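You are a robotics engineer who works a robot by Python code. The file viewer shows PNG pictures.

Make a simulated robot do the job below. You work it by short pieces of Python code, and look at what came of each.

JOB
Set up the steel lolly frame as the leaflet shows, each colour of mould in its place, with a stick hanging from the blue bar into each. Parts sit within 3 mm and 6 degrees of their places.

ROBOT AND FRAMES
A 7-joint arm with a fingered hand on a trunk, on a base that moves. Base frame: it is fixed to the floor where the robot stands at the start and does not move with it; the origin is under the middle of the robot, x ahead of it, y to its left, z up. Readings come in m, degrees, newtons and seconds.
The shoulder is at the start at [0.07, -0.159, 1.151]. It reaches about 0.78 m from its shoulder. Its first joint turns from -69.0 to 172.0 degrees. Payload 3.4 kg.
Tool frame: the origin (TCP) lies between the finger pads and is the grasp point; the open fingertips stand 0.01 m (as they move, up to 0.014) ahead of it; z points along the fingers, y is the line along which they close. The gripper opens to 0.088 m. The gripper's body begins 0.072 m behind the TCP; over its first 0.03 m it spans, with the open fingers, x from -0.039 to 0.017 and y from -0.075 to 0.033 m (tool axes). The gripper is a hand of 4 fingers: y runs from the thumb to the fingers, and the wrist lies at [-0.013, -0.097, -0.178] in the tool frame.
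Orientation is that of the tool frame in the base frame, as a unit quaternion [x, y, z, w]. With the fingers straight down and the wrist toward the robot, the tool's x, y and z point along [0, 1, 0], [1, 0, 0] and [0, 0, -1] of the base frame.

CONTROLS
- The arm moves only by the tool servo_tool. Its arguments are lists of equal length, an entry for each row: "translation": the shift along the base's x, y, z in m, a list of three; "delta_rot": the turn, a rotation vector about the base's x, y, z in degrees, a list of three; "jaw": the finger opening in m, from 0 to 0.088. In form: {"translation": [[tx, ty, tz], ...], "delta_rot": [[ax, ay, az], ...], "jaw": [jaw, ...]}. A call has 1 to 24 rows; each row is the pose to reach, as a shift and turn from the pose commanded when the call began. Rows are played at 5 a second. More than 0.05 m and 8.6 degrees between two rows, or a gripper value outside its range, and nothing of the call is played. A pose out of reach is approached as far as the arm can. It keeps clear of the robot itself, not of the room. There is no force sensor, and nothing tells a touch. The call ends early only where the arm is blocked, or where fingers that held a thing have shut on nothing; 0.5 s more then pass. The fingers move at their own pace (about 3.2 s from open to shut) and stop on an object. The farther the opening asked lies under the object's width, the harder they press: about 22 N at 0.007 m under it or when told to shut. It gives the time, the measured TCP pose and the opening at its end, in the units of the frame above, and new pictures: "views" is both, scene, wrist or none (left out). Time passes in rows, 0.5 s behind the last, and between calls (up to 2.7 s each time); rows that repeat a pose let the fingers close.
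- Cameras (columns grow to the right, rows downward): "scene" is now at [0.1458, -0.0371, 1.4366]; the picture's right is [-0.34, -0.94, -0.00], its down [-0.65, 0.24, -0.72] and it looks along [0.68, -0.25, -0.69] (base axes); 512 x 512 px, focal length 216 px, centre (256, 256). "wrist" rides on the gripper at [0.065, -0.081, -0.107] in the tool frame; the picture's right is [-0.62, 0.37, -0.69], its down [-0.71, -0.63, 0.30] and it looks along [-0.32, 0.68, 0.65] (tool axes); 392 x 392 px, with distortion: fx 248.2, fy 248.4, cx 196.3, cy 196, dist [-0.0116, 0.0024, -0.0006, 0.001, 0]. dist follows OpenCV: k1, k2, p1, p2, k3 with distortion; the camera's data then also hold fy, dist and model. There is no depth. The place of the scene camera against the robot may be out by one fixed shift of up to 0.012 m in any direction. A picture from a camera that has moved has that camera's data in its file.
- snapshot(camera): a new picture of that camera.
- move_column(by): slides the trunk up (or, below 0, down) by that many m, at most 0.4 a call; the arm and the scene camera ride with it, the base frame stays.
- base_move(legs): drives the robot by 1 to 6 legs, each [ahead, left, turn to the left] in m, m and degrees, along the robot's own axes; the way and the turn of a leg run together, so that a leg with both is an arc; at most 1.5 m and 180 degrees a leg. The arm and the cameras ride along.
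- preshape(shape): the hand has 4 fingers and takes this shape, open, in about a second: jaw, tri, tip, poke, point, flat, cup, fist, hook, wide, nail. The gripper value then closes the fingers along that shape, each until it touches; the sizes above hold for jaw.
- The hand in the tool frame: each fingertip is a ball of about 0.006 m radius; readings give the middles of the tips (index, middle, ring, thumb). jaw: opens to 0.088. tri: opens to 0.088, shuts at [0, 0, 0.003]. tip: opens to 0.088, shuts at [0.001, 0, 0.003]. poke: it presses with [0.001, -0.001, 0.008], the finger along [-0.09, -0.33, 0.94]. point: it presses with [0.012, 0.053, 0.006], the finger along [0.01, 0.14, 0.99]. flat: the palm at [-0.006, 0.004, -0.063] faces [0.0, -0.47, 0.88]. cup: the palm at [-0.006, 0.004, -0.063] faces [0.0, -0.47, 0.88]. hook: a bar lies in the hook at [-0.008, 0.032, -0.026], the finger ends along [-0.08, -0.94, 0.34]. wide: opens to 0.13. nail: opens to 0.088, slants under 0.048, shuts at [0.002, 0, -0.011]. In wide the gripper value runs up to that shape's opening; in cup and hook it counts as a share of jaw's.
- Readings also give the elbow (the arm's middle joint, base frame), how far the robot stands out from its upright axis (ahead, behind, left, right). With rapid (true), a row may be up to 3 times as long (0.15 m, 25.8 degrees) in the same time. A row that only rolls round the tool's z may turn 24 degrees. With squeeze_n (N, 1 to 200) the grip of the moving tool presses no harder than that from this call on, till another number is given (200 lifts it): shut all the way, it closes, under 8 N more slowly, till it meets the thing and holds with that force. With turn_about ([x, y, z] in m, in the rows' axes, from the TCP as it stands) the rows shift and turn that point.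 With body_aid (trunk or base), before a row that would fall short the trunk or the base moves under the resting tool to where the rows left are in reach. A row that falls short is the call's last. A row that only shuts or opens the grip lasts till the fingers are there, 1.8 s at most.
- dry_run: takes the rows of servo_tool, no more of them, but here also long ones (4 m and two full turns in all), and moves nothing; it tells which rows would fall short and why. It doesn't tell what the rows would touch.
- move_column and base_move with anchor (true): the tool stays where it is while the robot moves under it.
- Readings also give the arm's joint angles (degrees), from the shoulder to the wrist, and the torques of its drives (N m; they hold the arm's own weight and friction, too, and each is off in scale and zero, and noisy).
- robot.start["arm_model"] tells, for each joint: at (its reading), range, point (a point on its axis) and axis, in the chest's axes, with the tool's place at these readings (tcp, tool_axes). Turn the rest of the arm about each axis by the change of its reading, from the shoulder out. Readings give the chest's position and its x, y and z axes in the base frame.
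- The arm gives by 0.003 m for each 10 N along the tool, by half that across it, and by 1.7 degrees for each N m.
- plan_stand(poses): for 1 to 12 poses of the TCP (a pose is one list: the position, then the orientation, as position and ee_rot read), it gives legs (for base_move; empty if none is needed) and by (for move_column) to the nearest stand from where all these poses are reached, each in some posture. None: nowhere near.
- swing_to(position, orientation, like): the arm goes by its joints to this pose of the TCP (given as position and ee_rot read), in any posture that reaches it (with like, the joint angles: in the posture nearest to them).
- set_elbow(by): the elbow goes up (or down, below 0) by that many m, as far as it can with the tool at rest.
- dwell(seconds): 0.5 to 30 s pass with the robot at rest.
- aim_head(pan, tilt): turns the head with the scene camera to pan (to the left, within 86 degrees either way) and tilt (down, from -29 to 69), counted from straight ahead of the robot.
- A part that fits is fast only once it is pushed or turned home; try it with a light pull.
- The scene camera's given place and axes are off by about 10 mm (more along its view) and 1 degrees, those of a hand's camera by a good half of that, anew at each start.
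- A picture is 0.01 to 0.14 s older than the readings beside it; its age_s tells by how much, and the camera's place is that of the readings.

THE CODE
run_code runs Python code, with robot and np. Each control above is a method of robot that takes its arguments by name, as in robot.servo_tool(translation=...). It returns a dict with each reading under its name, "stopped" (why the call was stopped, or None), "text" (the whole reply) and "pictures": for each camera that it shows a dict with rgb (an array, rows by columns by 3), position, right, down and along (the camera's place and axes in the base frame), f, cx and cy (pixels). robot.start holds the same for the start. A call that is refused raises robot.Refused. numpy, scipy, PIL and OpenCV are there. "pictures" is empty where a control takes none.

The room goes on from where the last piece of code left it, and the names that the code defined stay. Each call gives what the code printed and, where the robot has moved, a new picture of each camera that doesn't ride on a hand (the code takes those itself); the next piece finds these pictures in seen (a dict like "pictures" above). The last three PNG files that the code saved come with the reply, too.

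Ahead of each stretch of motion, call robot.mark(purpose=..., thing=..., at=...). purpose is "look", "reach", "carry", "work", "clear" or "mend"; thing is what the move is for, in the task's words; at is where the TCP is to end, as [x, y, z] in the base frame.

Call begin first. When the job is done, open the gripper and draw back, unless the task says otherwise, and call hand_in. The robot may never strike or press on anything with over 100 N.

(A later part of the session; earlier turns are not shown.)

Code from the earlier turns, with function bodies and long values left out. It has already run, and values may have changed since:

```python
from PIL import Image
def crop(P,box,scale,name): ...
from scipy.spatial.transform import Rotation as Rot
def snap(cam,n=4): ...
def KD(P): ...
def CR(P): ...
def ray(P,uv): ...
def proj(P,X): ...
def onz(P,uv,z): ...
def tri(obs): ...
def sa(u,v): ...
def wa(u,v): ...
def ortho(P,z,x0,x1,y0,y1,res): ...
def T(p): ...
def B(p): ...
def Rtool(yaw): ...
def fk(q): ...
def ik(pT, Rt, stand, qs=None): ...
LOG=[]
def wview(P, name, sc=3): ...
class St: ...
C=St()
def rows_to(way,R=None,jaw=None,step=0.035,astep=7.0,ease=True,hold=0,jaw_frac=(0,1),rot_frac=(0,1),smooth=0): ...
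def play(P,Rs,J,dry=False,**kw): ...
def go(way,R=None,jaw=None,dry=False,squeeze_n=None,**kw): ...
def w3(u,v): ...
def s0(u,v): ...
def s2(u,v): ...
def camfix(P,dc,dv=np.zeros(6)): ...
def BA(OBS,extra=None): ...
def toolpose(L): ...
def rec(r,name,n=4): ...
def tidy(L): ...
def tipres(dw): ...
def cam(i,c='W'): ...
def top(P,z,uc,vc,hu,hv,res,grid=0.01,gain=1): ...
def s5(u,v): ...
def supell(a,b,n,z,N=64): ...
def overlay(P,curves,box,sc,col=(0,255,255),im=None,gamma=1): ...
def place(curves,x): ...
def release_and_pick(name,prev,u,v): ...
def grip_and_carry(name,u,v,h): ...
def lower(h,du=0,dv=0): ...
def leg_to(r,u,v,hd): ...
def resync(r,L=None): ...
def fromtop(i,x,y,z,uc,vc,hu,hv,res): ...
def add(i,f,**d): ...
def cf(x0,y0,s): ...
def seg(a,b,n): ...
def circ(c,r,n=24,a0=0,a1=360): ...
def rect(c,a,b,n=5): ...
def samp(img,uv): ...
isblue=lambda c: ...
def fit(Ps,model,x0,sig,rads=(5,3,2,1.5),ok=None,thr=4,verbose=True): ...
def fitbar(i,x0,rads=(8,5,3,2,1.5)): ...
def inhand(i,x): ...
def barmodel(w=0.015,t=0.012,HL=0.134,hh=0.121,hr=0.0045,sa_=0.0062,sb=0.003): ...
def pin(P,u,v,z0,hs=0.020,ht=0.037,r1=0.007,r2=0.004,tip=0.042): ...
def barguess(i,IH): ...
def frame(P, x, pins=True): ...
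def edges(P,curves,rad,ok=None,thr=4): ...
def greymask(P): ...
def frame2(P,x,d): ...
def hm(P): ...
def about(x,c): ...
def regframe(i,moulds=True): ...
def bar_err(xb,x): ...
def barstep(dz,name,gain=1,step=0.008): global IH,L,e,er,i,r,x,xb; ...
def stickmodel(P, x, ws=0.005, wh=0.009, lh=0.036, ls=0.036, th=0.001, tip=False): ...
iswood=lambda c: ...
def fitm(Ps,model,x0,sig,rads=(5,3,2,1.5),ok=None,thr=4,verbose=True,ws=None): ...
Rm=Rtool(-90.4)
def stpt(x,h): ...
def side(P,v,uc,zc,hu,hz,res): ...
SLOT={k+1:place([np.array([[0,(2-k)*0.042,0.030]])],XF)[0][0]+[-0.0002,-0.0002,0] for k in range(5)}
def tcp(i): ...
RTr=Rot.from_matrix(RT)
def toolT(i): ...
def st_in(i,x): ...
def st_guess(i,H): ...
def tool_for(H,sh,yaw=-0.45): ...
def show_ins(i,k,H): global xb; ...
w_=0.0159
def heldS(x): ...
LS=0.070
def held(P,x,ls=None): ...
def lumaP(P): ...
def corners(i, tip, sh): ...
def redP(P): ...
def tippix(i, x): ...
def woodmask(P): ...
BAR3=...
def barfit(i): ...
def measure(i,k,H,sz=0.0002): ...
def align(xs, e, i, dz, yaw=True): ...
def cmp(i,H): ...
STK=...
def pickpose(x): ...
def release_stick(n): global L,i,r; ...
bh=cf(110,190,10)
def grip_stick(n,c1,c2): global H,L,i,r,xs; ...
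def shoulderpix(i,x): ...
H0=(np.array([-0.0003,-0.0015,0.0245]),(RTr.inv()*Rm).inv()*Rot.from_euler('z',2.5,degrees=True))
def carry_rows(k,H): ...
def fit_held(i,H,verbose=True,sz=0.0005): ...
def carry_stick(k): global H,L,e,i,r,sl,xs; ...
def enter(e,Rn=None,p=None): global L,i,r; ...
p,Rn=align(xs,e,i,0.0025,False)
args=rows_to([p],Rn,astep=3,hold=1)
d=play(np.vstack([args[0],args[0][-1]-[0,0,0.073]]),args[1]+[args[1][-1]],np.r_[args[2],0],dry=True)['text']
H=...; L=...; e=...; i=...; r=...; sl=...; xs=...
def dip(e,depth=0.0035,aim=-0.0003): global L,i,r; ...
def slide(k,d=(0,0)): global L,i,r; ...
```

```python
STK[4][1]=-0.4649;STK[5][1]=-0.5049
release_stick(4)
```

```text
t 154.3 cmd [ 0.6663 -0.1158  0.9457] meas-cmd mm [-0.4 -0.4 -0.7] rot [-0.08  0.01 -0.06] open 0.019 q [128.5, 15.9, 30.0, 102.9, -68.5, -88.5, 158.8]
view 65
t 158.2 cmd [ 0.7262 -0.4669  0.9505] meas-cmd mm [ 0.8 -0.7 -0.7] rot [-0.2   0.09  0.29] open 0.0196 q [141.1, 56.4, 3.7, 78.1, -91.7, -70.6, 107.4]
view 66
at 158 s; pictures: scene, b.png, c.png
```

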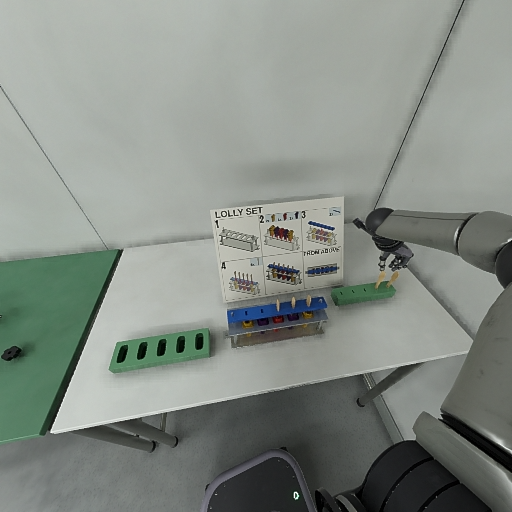

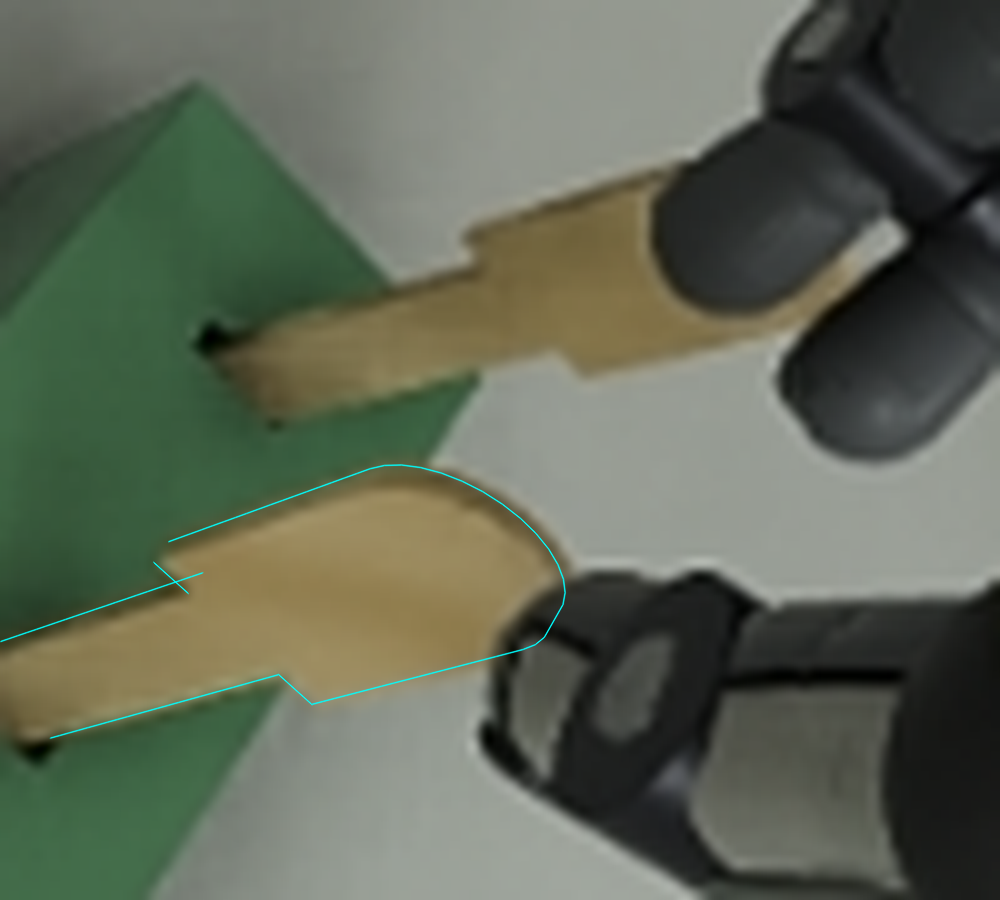

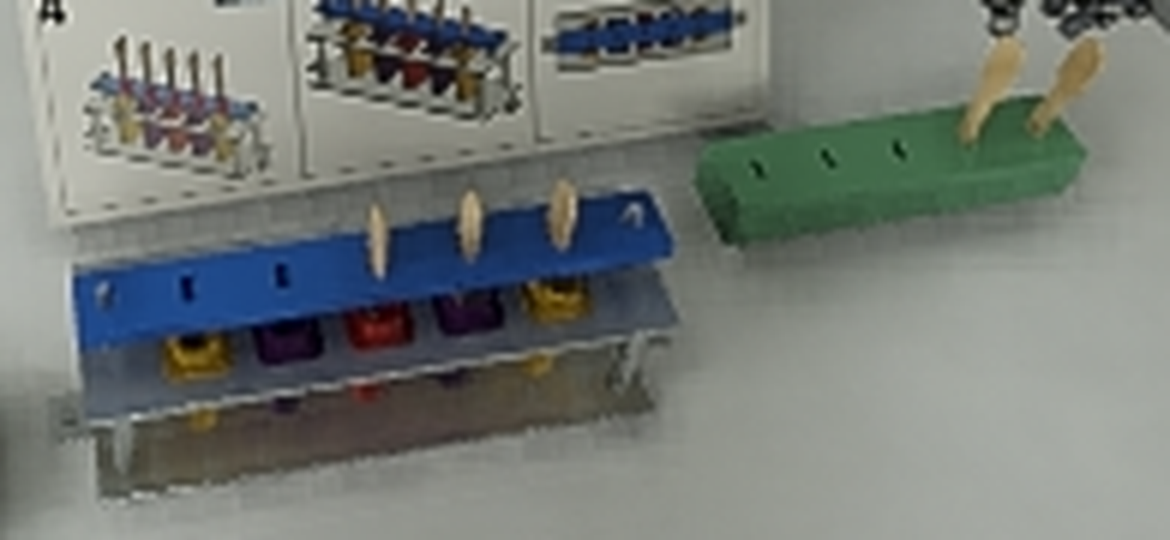

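```python
def carry_rows(k,H):
    p,R=tool_for(H,SLOT[k]+[-0.0003,-0.0004,LS+0.004]);p=p-np.array([0.0008,0.0006,0])
    return rows_to([[C.p[0],C.p[1]+0.005,1.06],[0.715,p[1]-0.04,1.06],[p[0]+0.004,p[1],1.05],p],R,step=0.035,smooth=2,hold=1)
grip_stick(4,(159,561),(319,707))
Image.open('a.png').save('c.png')
lean=(RTr.inv()*Rm*H[1]).as_rotvec(degrees=True)
if abs(lean).max()<6 and 0.022<H[0][2]<0.027: carry_stick(2)
```

```text
seen [ 0.7252 -0.4652  0.8956] width 0.017162706633080217 tcp-cmd [ 0.8645  0.309  -0.4706]
diff [-0.5733  0.088   0.0706]
t 159.3 cmd [ 0.7258 -0.4668  0.9205] meas-cmd mm [ 0.5 -0.2 -1.2] rot [-0.33  0.19  0.05] open 0.0196 q [135.7, 56.1, 4.4, 77.5, -91.8, -66.9, 110.2]
t 160.7 cmd [ 0.7258 -0.4668  0.9205] meas-cmd mm [ 0.3 -0.2 -1.4] rot [-0.2   0.09  0.18] open 0.0001 q [135.7, 56.1, 4.4, 77.5, -91.8, -66.9, 110.1]
[[0.0069, 0.0042, 0.003], [-0.0068, 0.0037, 0.0035], [-0.0204, -0.0057, -0.0492], [0.0002, -0.0063, 0.0017]]
view 67
t 162.5 cmd [ 0.7275 -0.4668  1.0305] meas-cmd mm [ 1.3  1.  -1.4] rot [-0.08 -0.01  0.17] open 0.0001 q [151.4, 54.2, 3.2, 76.5, -89.0, -78.7, 99.8]
[[0.0079, 0.0039, 0.0034], [-0.0062, 0.0033, 0.0024], [-0.0217, -0.004, -0.0556], [0.0016, -0.0076, 0.002]]
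view 68
res [-0.3  0.2 -1.1 -0.7] 0.1
[ 0.2572 -2.226  23.3629] [ 4.1814 -0.7469  1.9139]
t 166.6 cmd [ 0.6646 -0.0737  1.0207] meas-cmd mm [-0.2  1.3 -0.4] rot [-0.18  0.16 -0.14] open 0.0001 q [139.0, 13.9, 34.2, 101.8, -59.1, -91.6, 154.6]
[[0.0079, 0.0039, 0.0034], [-0.0062, 0.0033, 0.0024], [-0.0217, -0.004, -0.0556], [0.0016, -0.0076, 0.002]]
view 69
bar [ 0.6652 -0.1137  0.9236  0.0034  0.0001 -0.4215] with slots [-0.0743 -0.3814 -0.1735] [ 0.0113 -0.0004 -0.4137]
res [ 7.4 -3.8  0.4 -0.9] 0.2
69 slot [ 0.6654 -0.0721  0.9234] tcp-slot [-0.6771 -0.0401 96.629 ] 
  tip-slot [-1.1333  1.076   3.006 ] rot [-0.1804  0.7844 -1.5181] in hand [ 0.7728 -3.1277 23.4521]
at 167 s; pictures: scene, b.png, c.png, a.png
```

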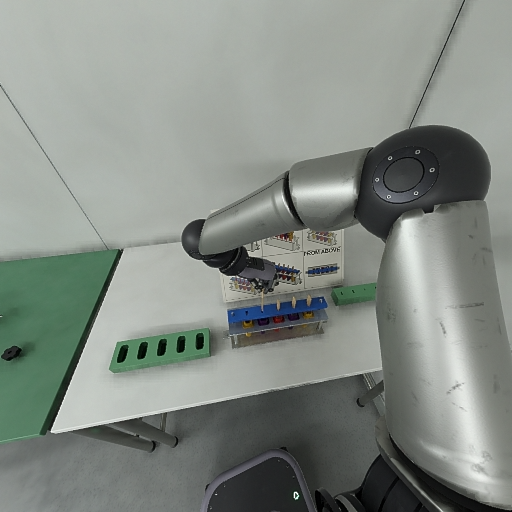

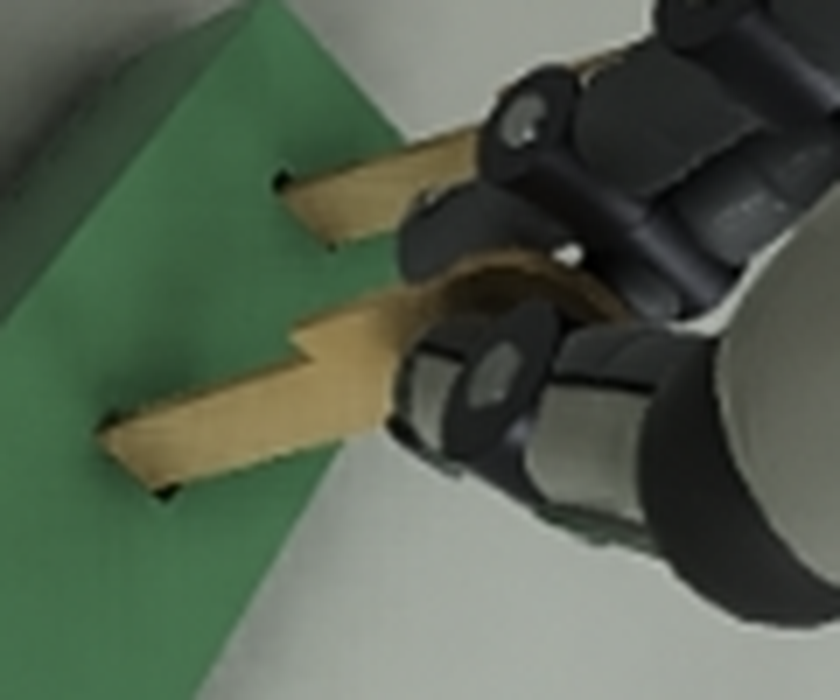

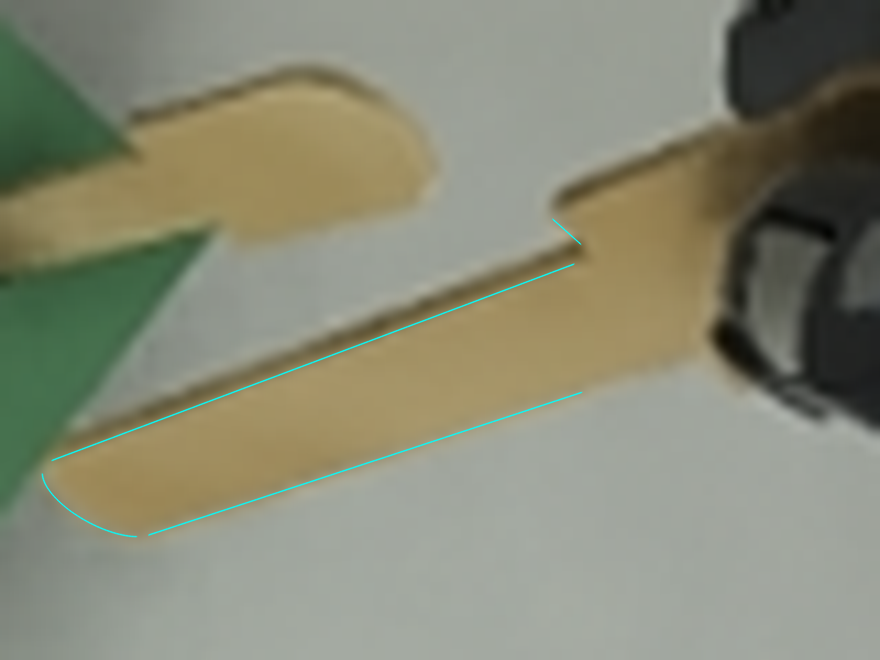

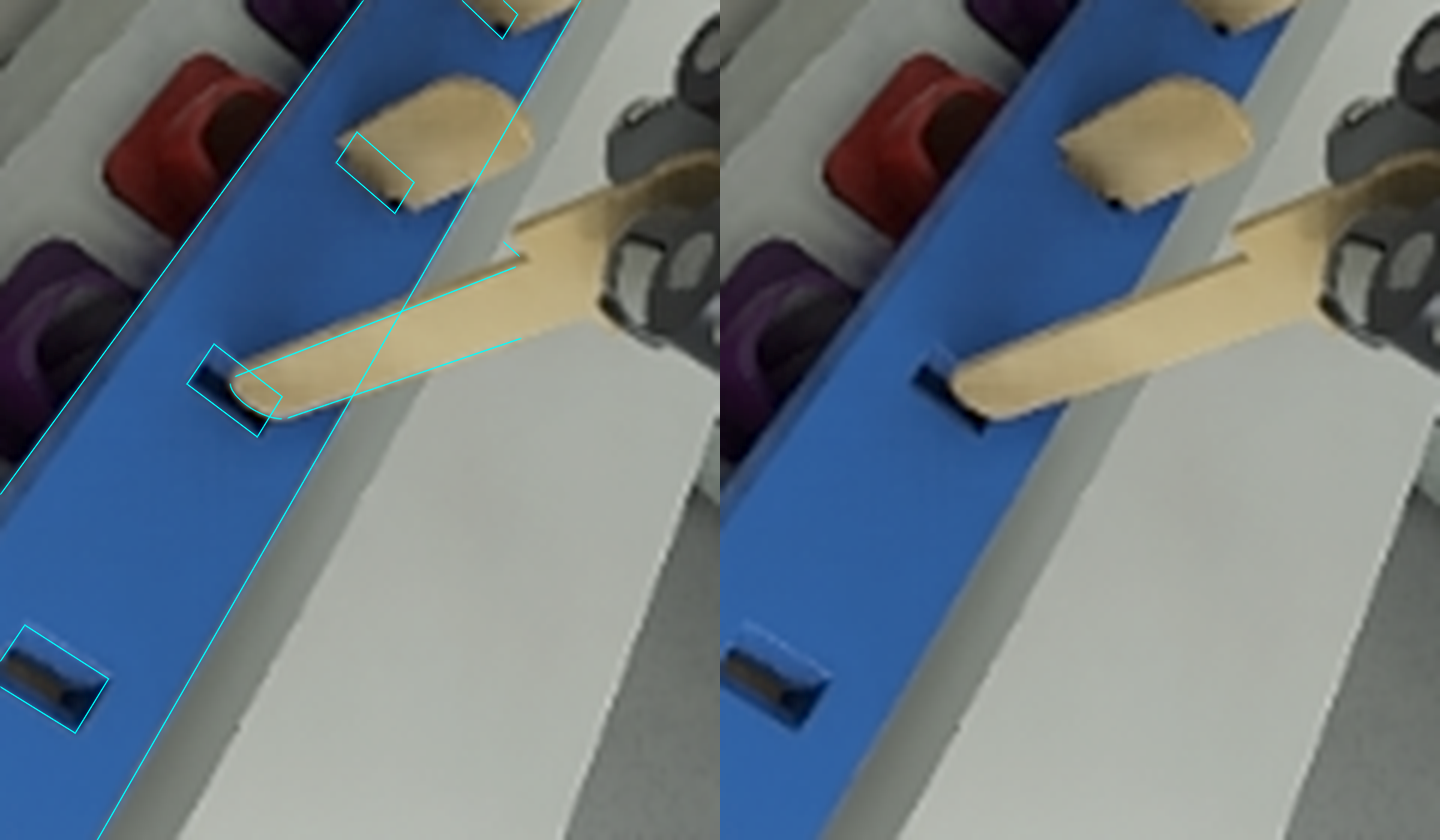

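```python
def dip(e,depth=0.0035,aim=-0.0003):
    global r,L,i
    p=C.p-e+[0,aim,0]
    r=play(np.array([p+[0,0,e[2]-0.0005],p+[0,0,0.0003],p-[0,0,depth],p-[0,0,depth]]),[C.R]*4,np.zeros(4));print(r['fingertips'],r['joint torques'])
    L=rec(r,'tip in',6);i=len(LOG)-1;cmp(i,H)
dip(e)
```

```text
t 167.7 cmd [ 0.6657 -0.0751  1.0142] meas-cmd mm [-0.5  1.2  0.1] rot [-0.18  0.16 -0.14] open 0.0001 q [138.3, 13.7, 33.6, 101.7, -59.4, -90.7, 154.8]
[[0.0075, 0.0035, 0.0036], [-0.0062, 0.0033, 0.0024], [-0.0217, -0.004, -0.0556], [0.0016, -0.0076, 0.002]] [10.15, -0.6, 2.08, -3.03, -0.24, -0.33, 0.04]
view 70
at 168 s; pictures: scene, a.png
```

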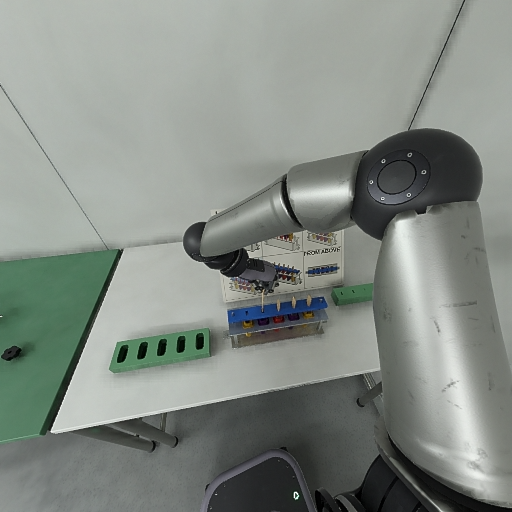

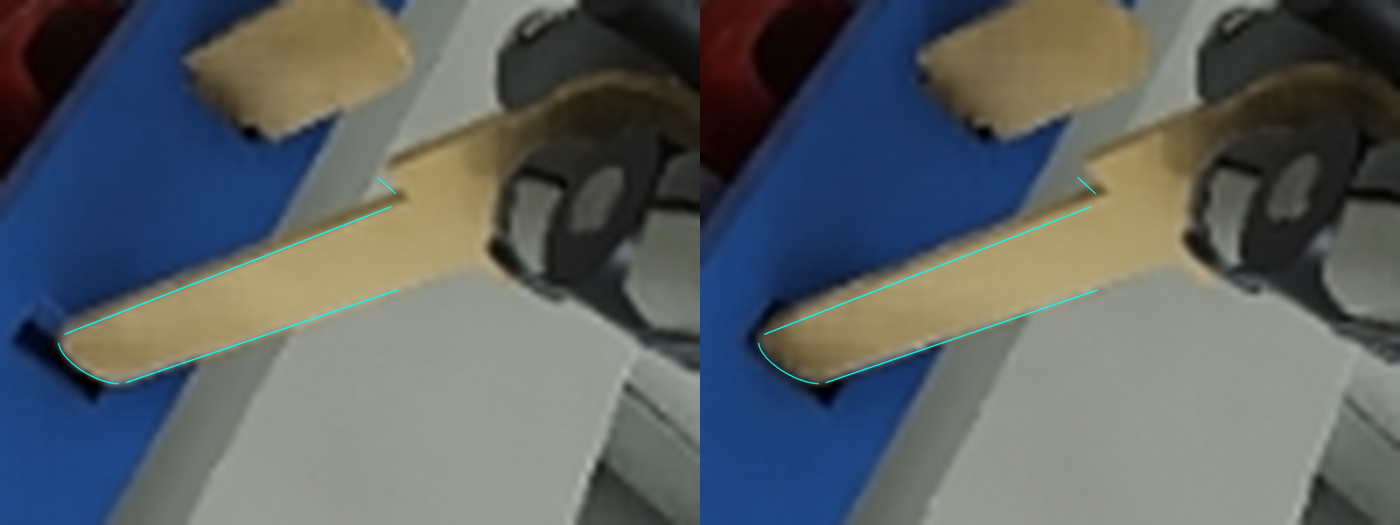

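```python
P=cam(66);a=T(onz(P,bh(464,241),0.8960));b=T(onz(P,bh(585,378),0.8952));print((a+b)/2-[0,0.001,0])
STK[5][:2]=0.5*STK[5][:2]+0.5*((a+b)/2-[0,0.001,0])[:2]
if slide(2,(-0.0005,0.0002)): release_stick(5)
```

```text
[ 0.7196 -0.5053  0.8956]
t 169.5 cmd [ 0.6652 -0.0749  0.9485] meas-cmd mm [ 1.1  0.9 -0.3] rot [-0.18  0.16 -0.14] open 0.0001 q [130.4, 11.4, 31.1, 102.0, -62.7, -83.6, 159.9]
[[0.0075, 0.0035, 0.0036], [-0.0062, 0.0033, 0.0024], [-0.0217, -0.004, -0.0556], [0.0016, -0.0076, 0.002]] [10.54, -0.41, 1.75, -2.51, -0.26, -0.35, 0.05]
view 71
t 170.8 cmd [ 0.6652 -0.0749  0.9485] meas-cmd mm [ 1.   0.9 -0.5] rot [-0.18  0.16 -0.14] open 0.0198 q [130.4, 11.4, 31.0, 102.0, -62.7, -83.5, 160.0]
view 72
t 175.1 cmd [ 0.7179 -0.5071  0.9505] meas-cmd mm [ 0.   0.1 -0.9] rot [-0.07  0.06 -0.19] open 0.0206 q [148.7, 59.5, -5.4, 78.4, -93.8, -63.0, 107.6]
view 73
at 175 s; pictures: scene, a.png, b.png, c.png
```

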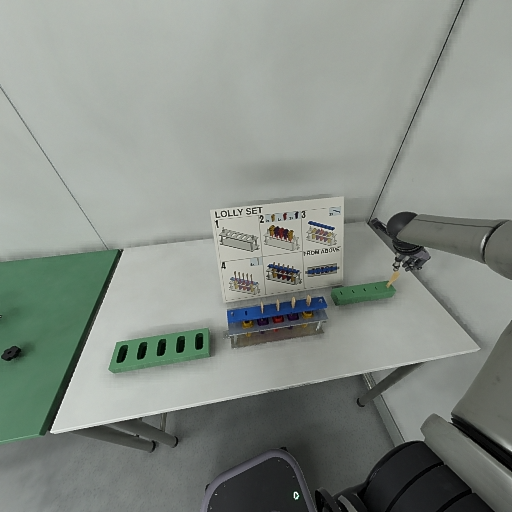

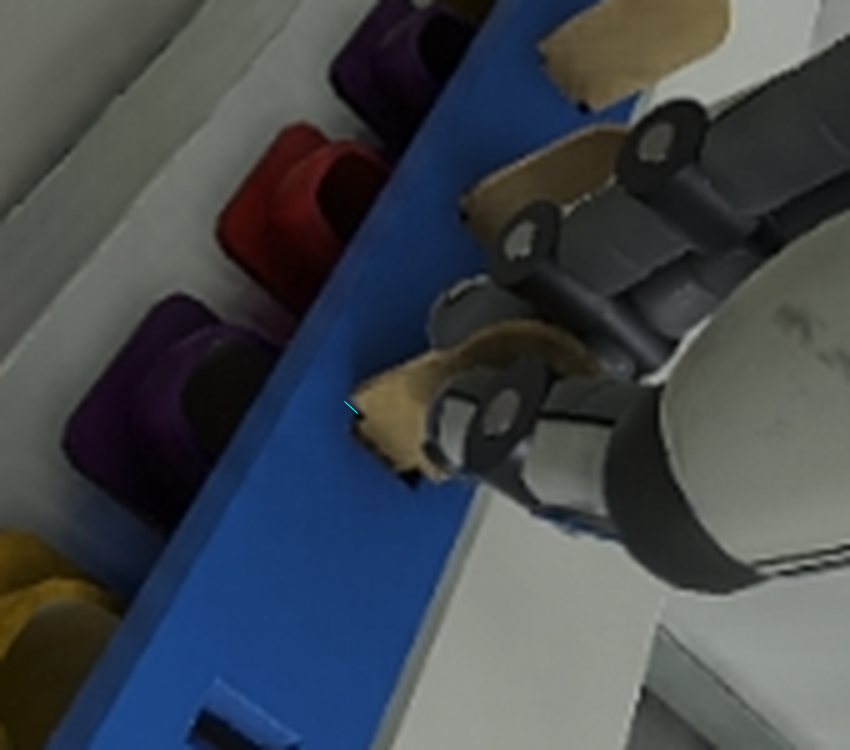

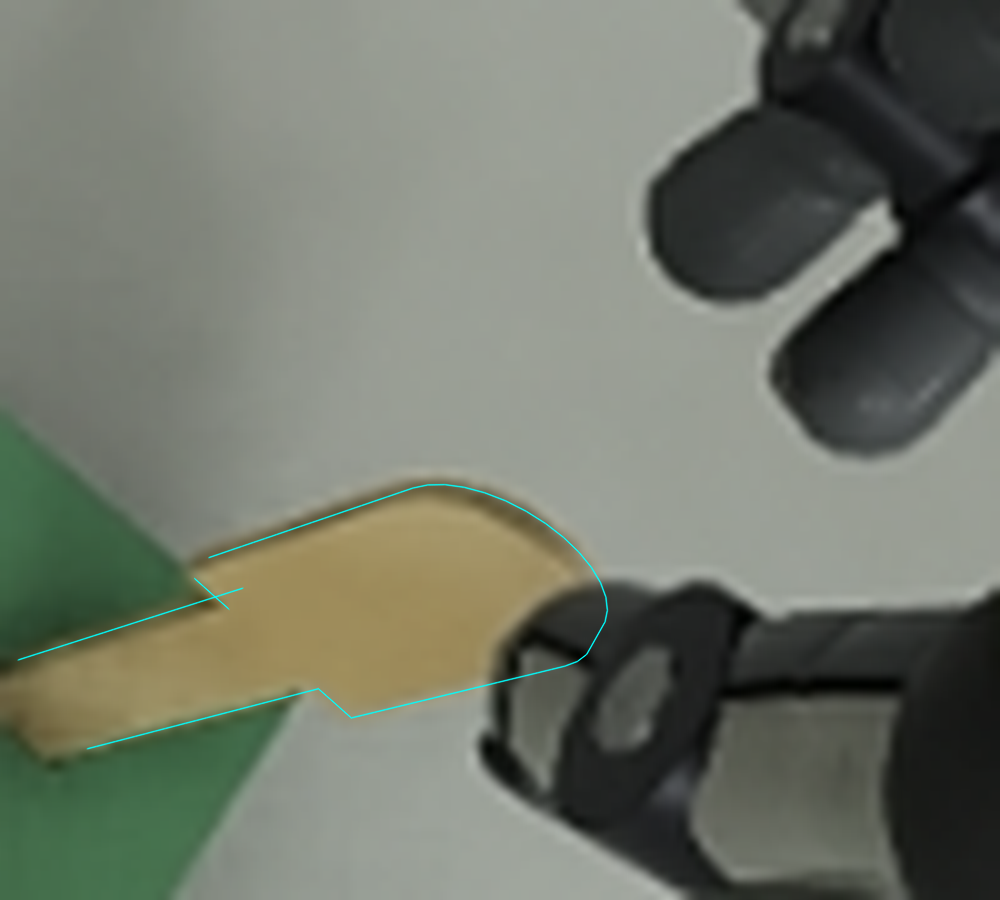

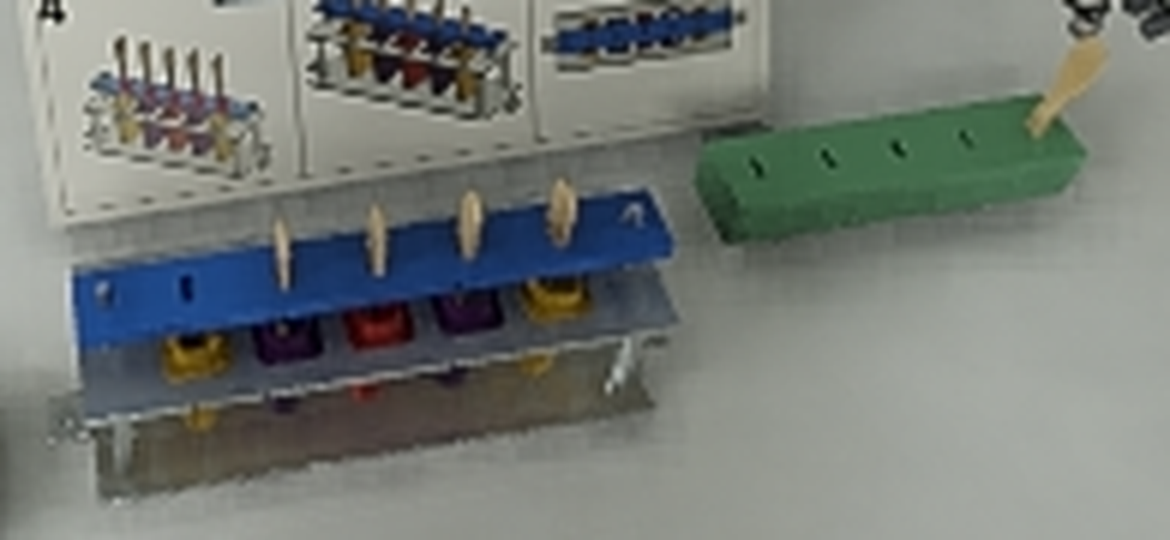

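```python
BAR3=BAR3+[seg([-w_,0.1348,-0.0095],[w_,0.1348,-0.0095],30)]
grip_stick(5,(193,572),(356,722))
Image.open('a.png').save('c.png')
lean=(RTr.inv()*Rm*H[1]).as_rotvec(degrees=True)
if abs(lean).max()<6 and 0.022<H[0][2]<0.027: carry_stick(1)
```

```text
seen [ 0.7197 -0.5053  0.8956] width 0.017684255749970464 tcp-cmd [ 1.0477  0.9201 -1.3535]
diff [-0.362  -0.3689  0.9535]
t 176.2 cmd [ 0.7176 -0.5074  0.9211] meas-cmd mm [ 0.3  0.9 -0.5] rot [-0.07  0.06 -0.19] open 0.0206 q [143.0, 59.7, -4.2, 77.7, -94.4, -59.6, 110.4]
t 177.7 cmd [ 0.7176 -0.5074  0.9211] meas-cmd mm [ 0.3  0.8 -0.7] rot [-0.07  0.06 -0.19] open 0.0014 q [143.0, 59.8, -4.2, 77.7, -94.4, -59.6, 110.4]
[[0.0067, 0.0047, 0.0029], [-0.0081, 0.0022, 0.0029], [-0.0208, -0.0065, -0.0489], [0.0007, -0.0074, 0.0016]]
view 74
t 179.4 cmd [ 0.7162 -0.5074  1.0311] meas-cmd mm [ 0.7 -0.5 -0.7] rot [ 0.16  0.08 -0.29] open 0.0 q [160.6, 55.9, -8.3, 77.8, -89.3, -70.4, 99.5]
[[0.0067, 0.0047, 0.0029], [-0.0065, 0.0036, 0.0026], [-0.0205, -0.0042, -0.0542], [0.0007, -0.0074, 0.0016]]
view 75
res [-0.3  0.2 -1.4 -3.6] 0.16
[ 1.4618 -1.5828 23.1392] [ 2.4989 -1.7137 -1.1285]
t 184.3 cmd [ 0.6642 -0.0318  1.0204] meas-cmd mm [ 2.9  0.9 -1.2] rot [ 0.25 -0.12 -0.17] open 0.0 q [138.7, 6.8, 34.8, 97.3, -53.7, -89.1, 151.4]
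[[0.008, 0.0053, 0.0036], [-0.0065, 0.0036, 0.0026], [-0.0213, -0.0035, -0.0548], [-0.0011, -0.0068, 0.0022]]
view 76
bar [ 0.6662 -0.1139  0.9227  0.0119  0.0004 -0.3936] with slots [-0.0152  0.0094  0.0019] [ 0.0154  0.0003 -0.3972]
res [ 0.3 -0.3  0.1 -1.9] 0.15
76 slot [ 0.6667 -0.0299  0.9227] tcp-slot [-0.0408  0.0938 96.527 ] 
  tip-slot [-1.5183  5.5813  3.3899] rot [ 3.0309  1.5534 -2.5964] in hand [ 0.982  -2.6836 23.1527]
at 184 s; pictures: scene, b.png, c.png, a.png
```

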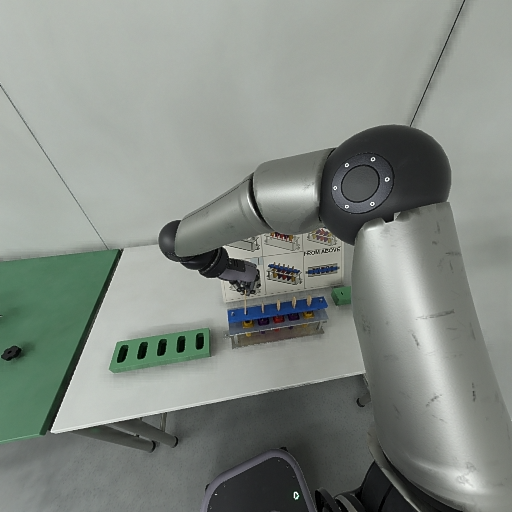

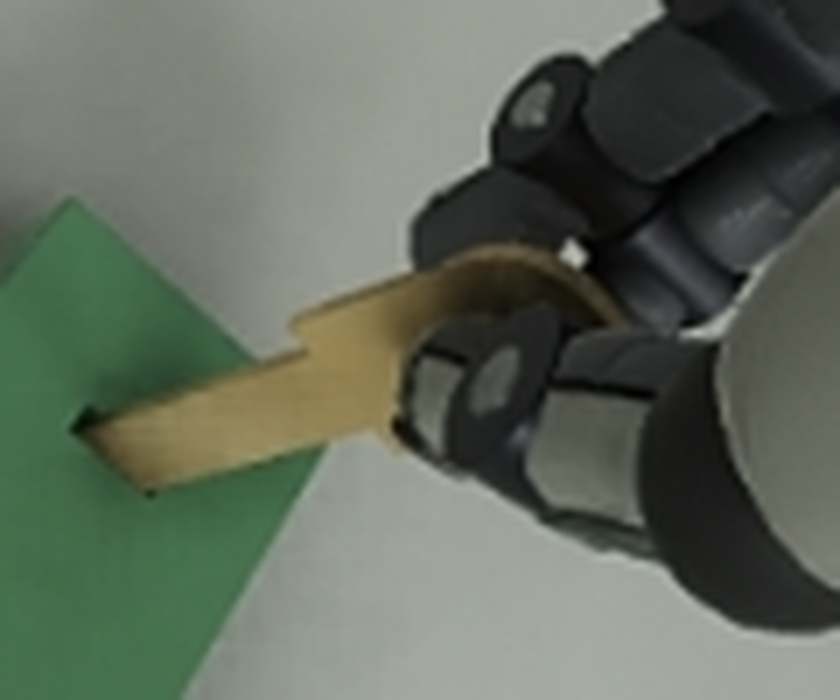

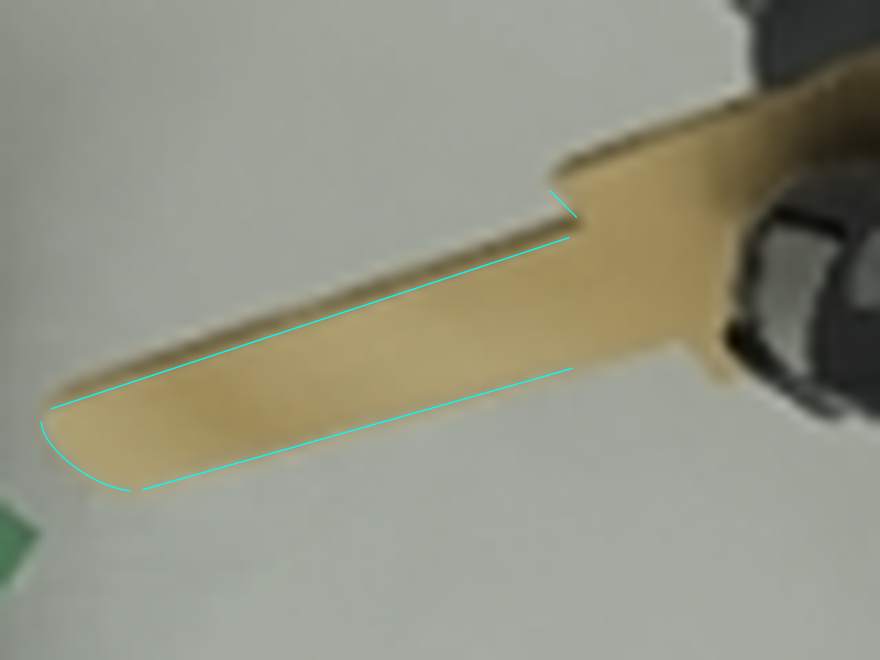

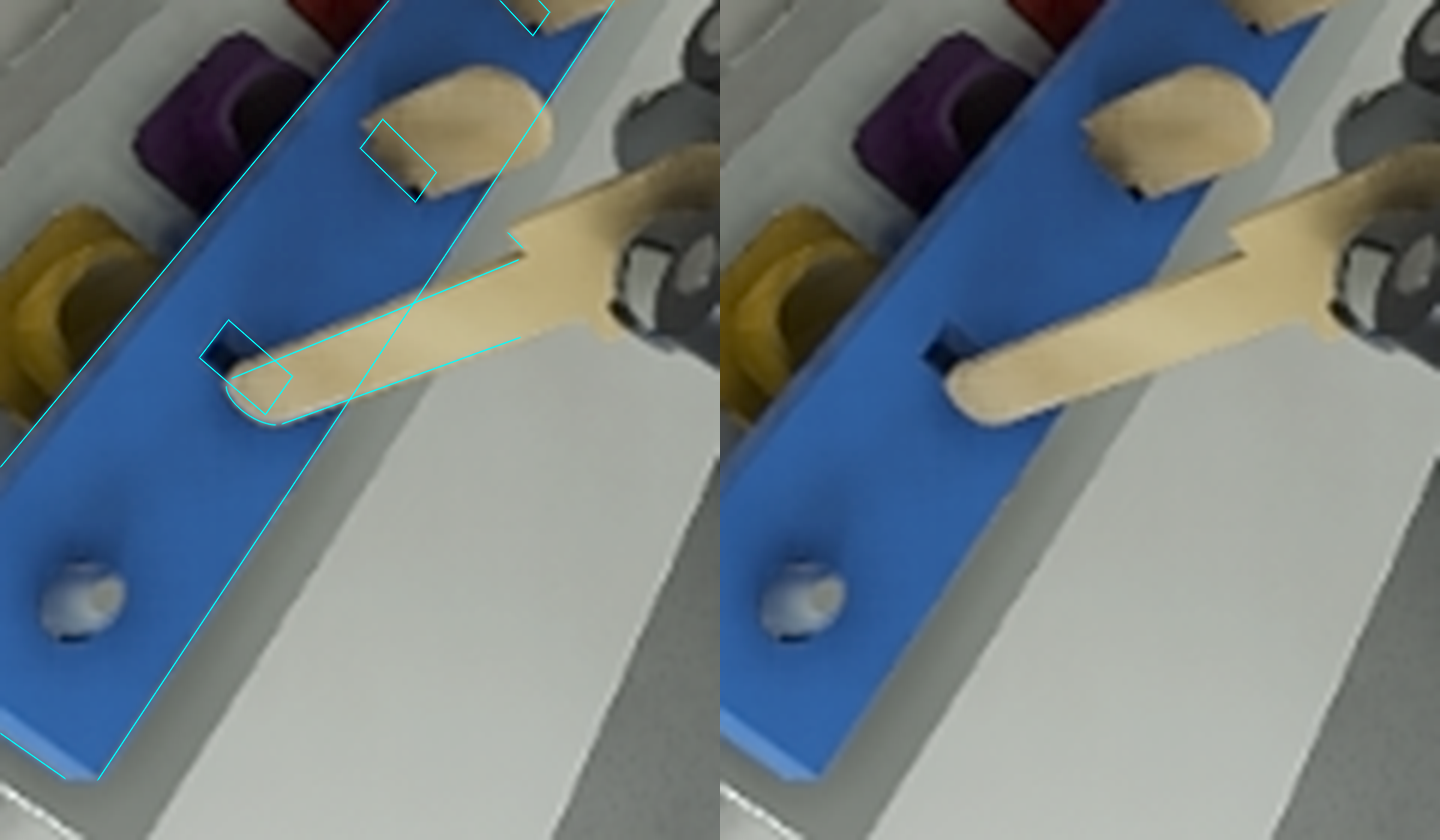

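```python
def twist(i,xs,c1,c2):
    P=cam(i);n=B(Rot.from_rotvec(xs[3:],degrees=True).apply([0,0,1]));out=[]
    for c in(c1,c2):
        o,d=ray(P,c);out.append(T(o+d*((B(xs[:3])-o)@n)/(d@n)))
    d=out[0]-out[1];return np.degrees(np.arctan2(d[1],d[0])),np.linalg.norm(d)
bb=cf(65,200,6)
print(twist(76,xs,bb(508,233),bb(606,344)))
x75=fit_held(75,H0);bb2=cf(100,220,11);print(twist(75,x75,bb2(549,179),bb2(719,388)))
for yaw in(-5,-9,-13):
    x0=xs.copy();x0[5]=yaw;x=fit_held(76,st_in(76,x0));print(x,(stpt(x,-LS)-sl)*1000)
Image.fromarray(np.hstack([overlay(cam(j),[],(140,225,180,265),14) for j in (75,76,62)])).save('a.png')
```

```text
(np.float64(-5.914670069694363), np.float64(0.017253459643657446))
res [-0.9  0.7 -1.6 -4.5] 0.15
(np.float64(-7.869044942301544), np.float64(0.017292578561194812))
res [ 0.6 -0.7  0.6 -0.4] 0.1
[ 0.6669 -0.028   0.9956  2.8415  1.499  -5.44  ] [-1.4538  5.4151  3.0568]
res [ 1.2 -1.2  1.5 -0. ] 0.13
[ 0.6668 -0.028   0.9952  2.588   1.3673 -9.0336] [-1.3658  5.1651  2.5865]
res [ 1.5 -1.3  3.   0.4] 0.17
[  0.6666  -0.0281   0.9945   2.3326   1.4049 -12.6163] [-1.4971  4.8219  1.8787]
at 184 s; pictures: a.png
```

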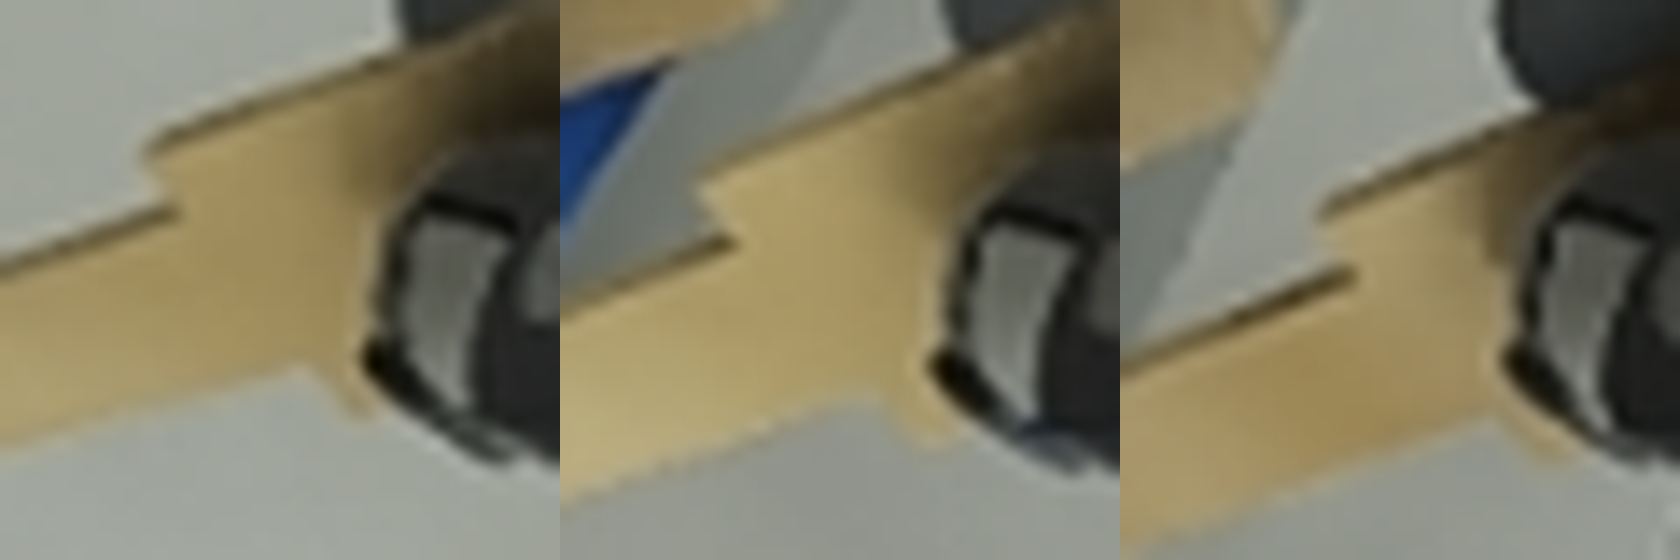

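```python
x0=xs.copy();x0[5]=-6.5;xs=fit_held(76,st_in(76,x0));e=stpt(xs,-LS)-sl;H=st_in(76,xs)
p,Rn=align(xs,e,76,0.0028,True);print(p-C.p)
r=go([p],Rn,astep=4,hold=1);print(r['fingertips'])
L=rec(r,'square slot1',8);i=len(LOG)-1
sl,xs,e=measure(i,1,H);H=st_in(i,xs)
print(play(np.array([C.p-[0,0,0.073]]),[C.R],np.zeros(1),dry=True)['text'])
```

```text
res [ 0.8 -0.9  0.9 -0.2] 0.11
[-0.0007 -0.0008  0.    ]
t 185.4 cmd [ 0.6635 -0.0326  1.0205] meas-cmd mm [ 0.4  0.3 -0.1] rot [ 0.16 -0.09 -0.23] open 0.0 q [140.4, 5.2, 34.7, 100.8, -57.3, -87.4, 150.1]
[[0.008, 0.0053, 0.0036], [-0.0065, 0.0036, 0.0026], [-0.0213, -0.0035, -0.0548], [-0.0011, -0.0068, 0.0022]]
view 77
bar [ 0.6651 -0.115   0.923   0.0183 -0.0003 -0.3881] with slots [-0.0169  0.0061 -0.0129] [ 0.0247 -0.0009 -0.3872]
res [ 0.9 -1.   0.3 -0.2] 0.2
77 slot [ 0.6656 -0.031   0.923 ] tcp-slot [-1.6594 -0.9151 97.0836] 
  tip-slot [-0.9341 -0.129   3.2463] rot [ 0.014   0.0676 -0.7085] in hand [ 1.0014 -2.8218 23.6748]
every row is in reach
fingertips at the last pose, as now bent (base frame): [[0.649, -0.18, 0.945], [0.634, -0.176, 0.945], [0.622, -0.163, 1.002], [0.641, -0.167, 0.945]]
at 185 s; pictures: scene, a.png
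```

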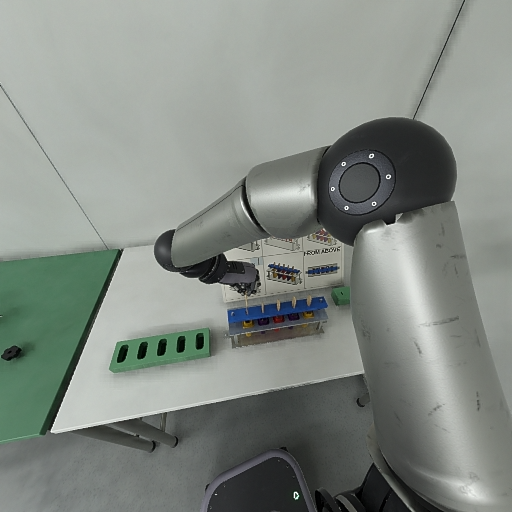

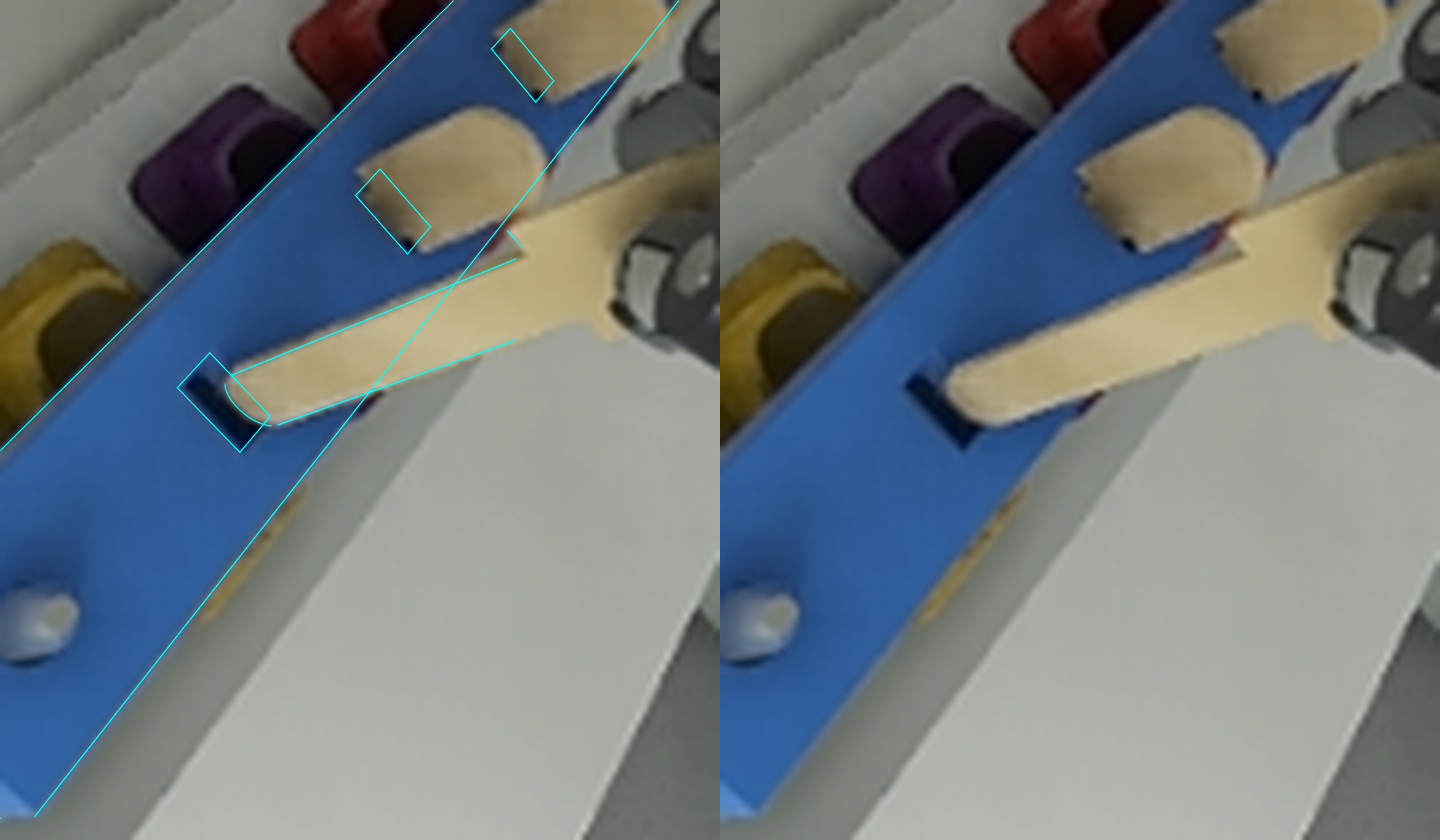

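```python
dip(e)
```

```text
t 186.4 cmd [ 0.6645 -0.0327  1.0137] meas-cmd mm [-0.3  1.3  1. ] rot [ 0.05 -0.11 -0.23] open 0.0 q [139.6, 4.8, 34.3, 100.6, -57.6, -86.6, 150.5]
[[0.008, 0.0053, 0.0036], [-0.0065, 0.0036, 0.0026], [-0.0213, -0.0035, -0.0548], [0.0001, -0.0066, 0.0011]] [10.02, 0.69, 1.41, -3.05, -0.29, -0.31, 0.04]
view 78
at 186 s; pictures: scene, a.png
```

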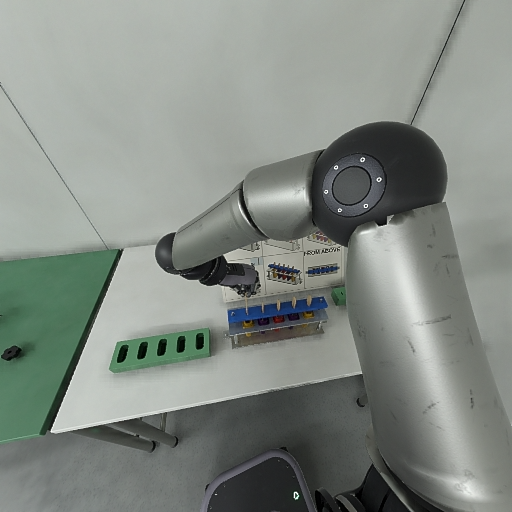

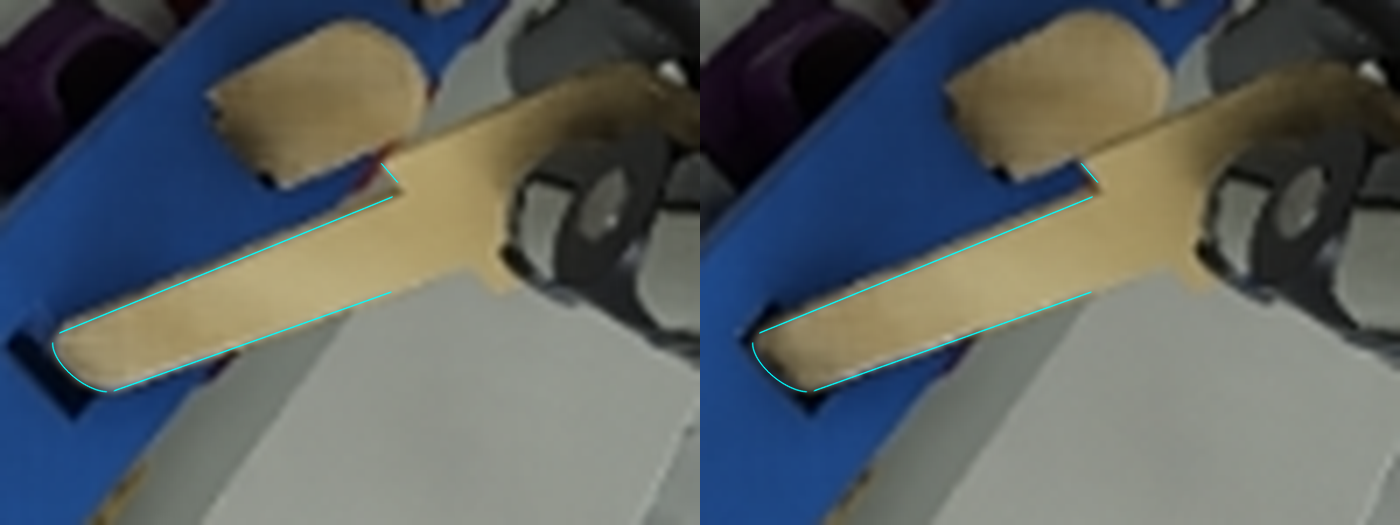

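```python
ok=slide(1,(0,0.0002));print(ok)
if ok:
    robot.mark(purpose='clear',thing='stick',at=list(B([0.56,-0.04,1.04])))
    r=go([C.p],jaw=0.02)
    r=go([[C.p[0],C.p[1],1.0]],step=0.025)
    L=rec(r,'all in',8);crop(L['W'],(30,130,250,350),5,'b.png')
```

```text
t 188.1 cmd [ 0.6645 -0.0325  0.948 ] meas-cmd mm [-0.2  0.7  0.5] rot [ 0.05 -0.11 -0.23] open 0.0 q [131.3, 2.3, 31.9, 100.7, -61.3, -80.2, 156.5]
[[0.008, 0.0053, 0.0036], [-0.0065, 0.0036, 0.0026], [-0.0213, -0.0035, -0.0548], [0.0001, -0.0066, 0.0011]] [10.35, 1.43, 1.81, -2.75, -0.26, -0.4, 0.03]
view 79
True
t 189.4 cmd [ 0.6645 -0.0325  0.948 ] meas-cmd mm [-0.4  0.7  0.2] rot [ 0.05 -0.11 -0.23] open 0.0198 q [131.2, 2.4, 31.9, 100.7, -61.4, -80.3, 156.6]
t 190.5 cmd [ 0.6645 -0.0325  1.    ] meas-cmd mm [ 0.1  1.4 -0.6] rot [ 0.16 -0.09 -0.23] open 0.0197 q [137.7, 4.6, 34.1, 101.1, -58.7, -85.3, 152.1]
view 80
at 191 s; pictures: scene, a.png, b.png
```

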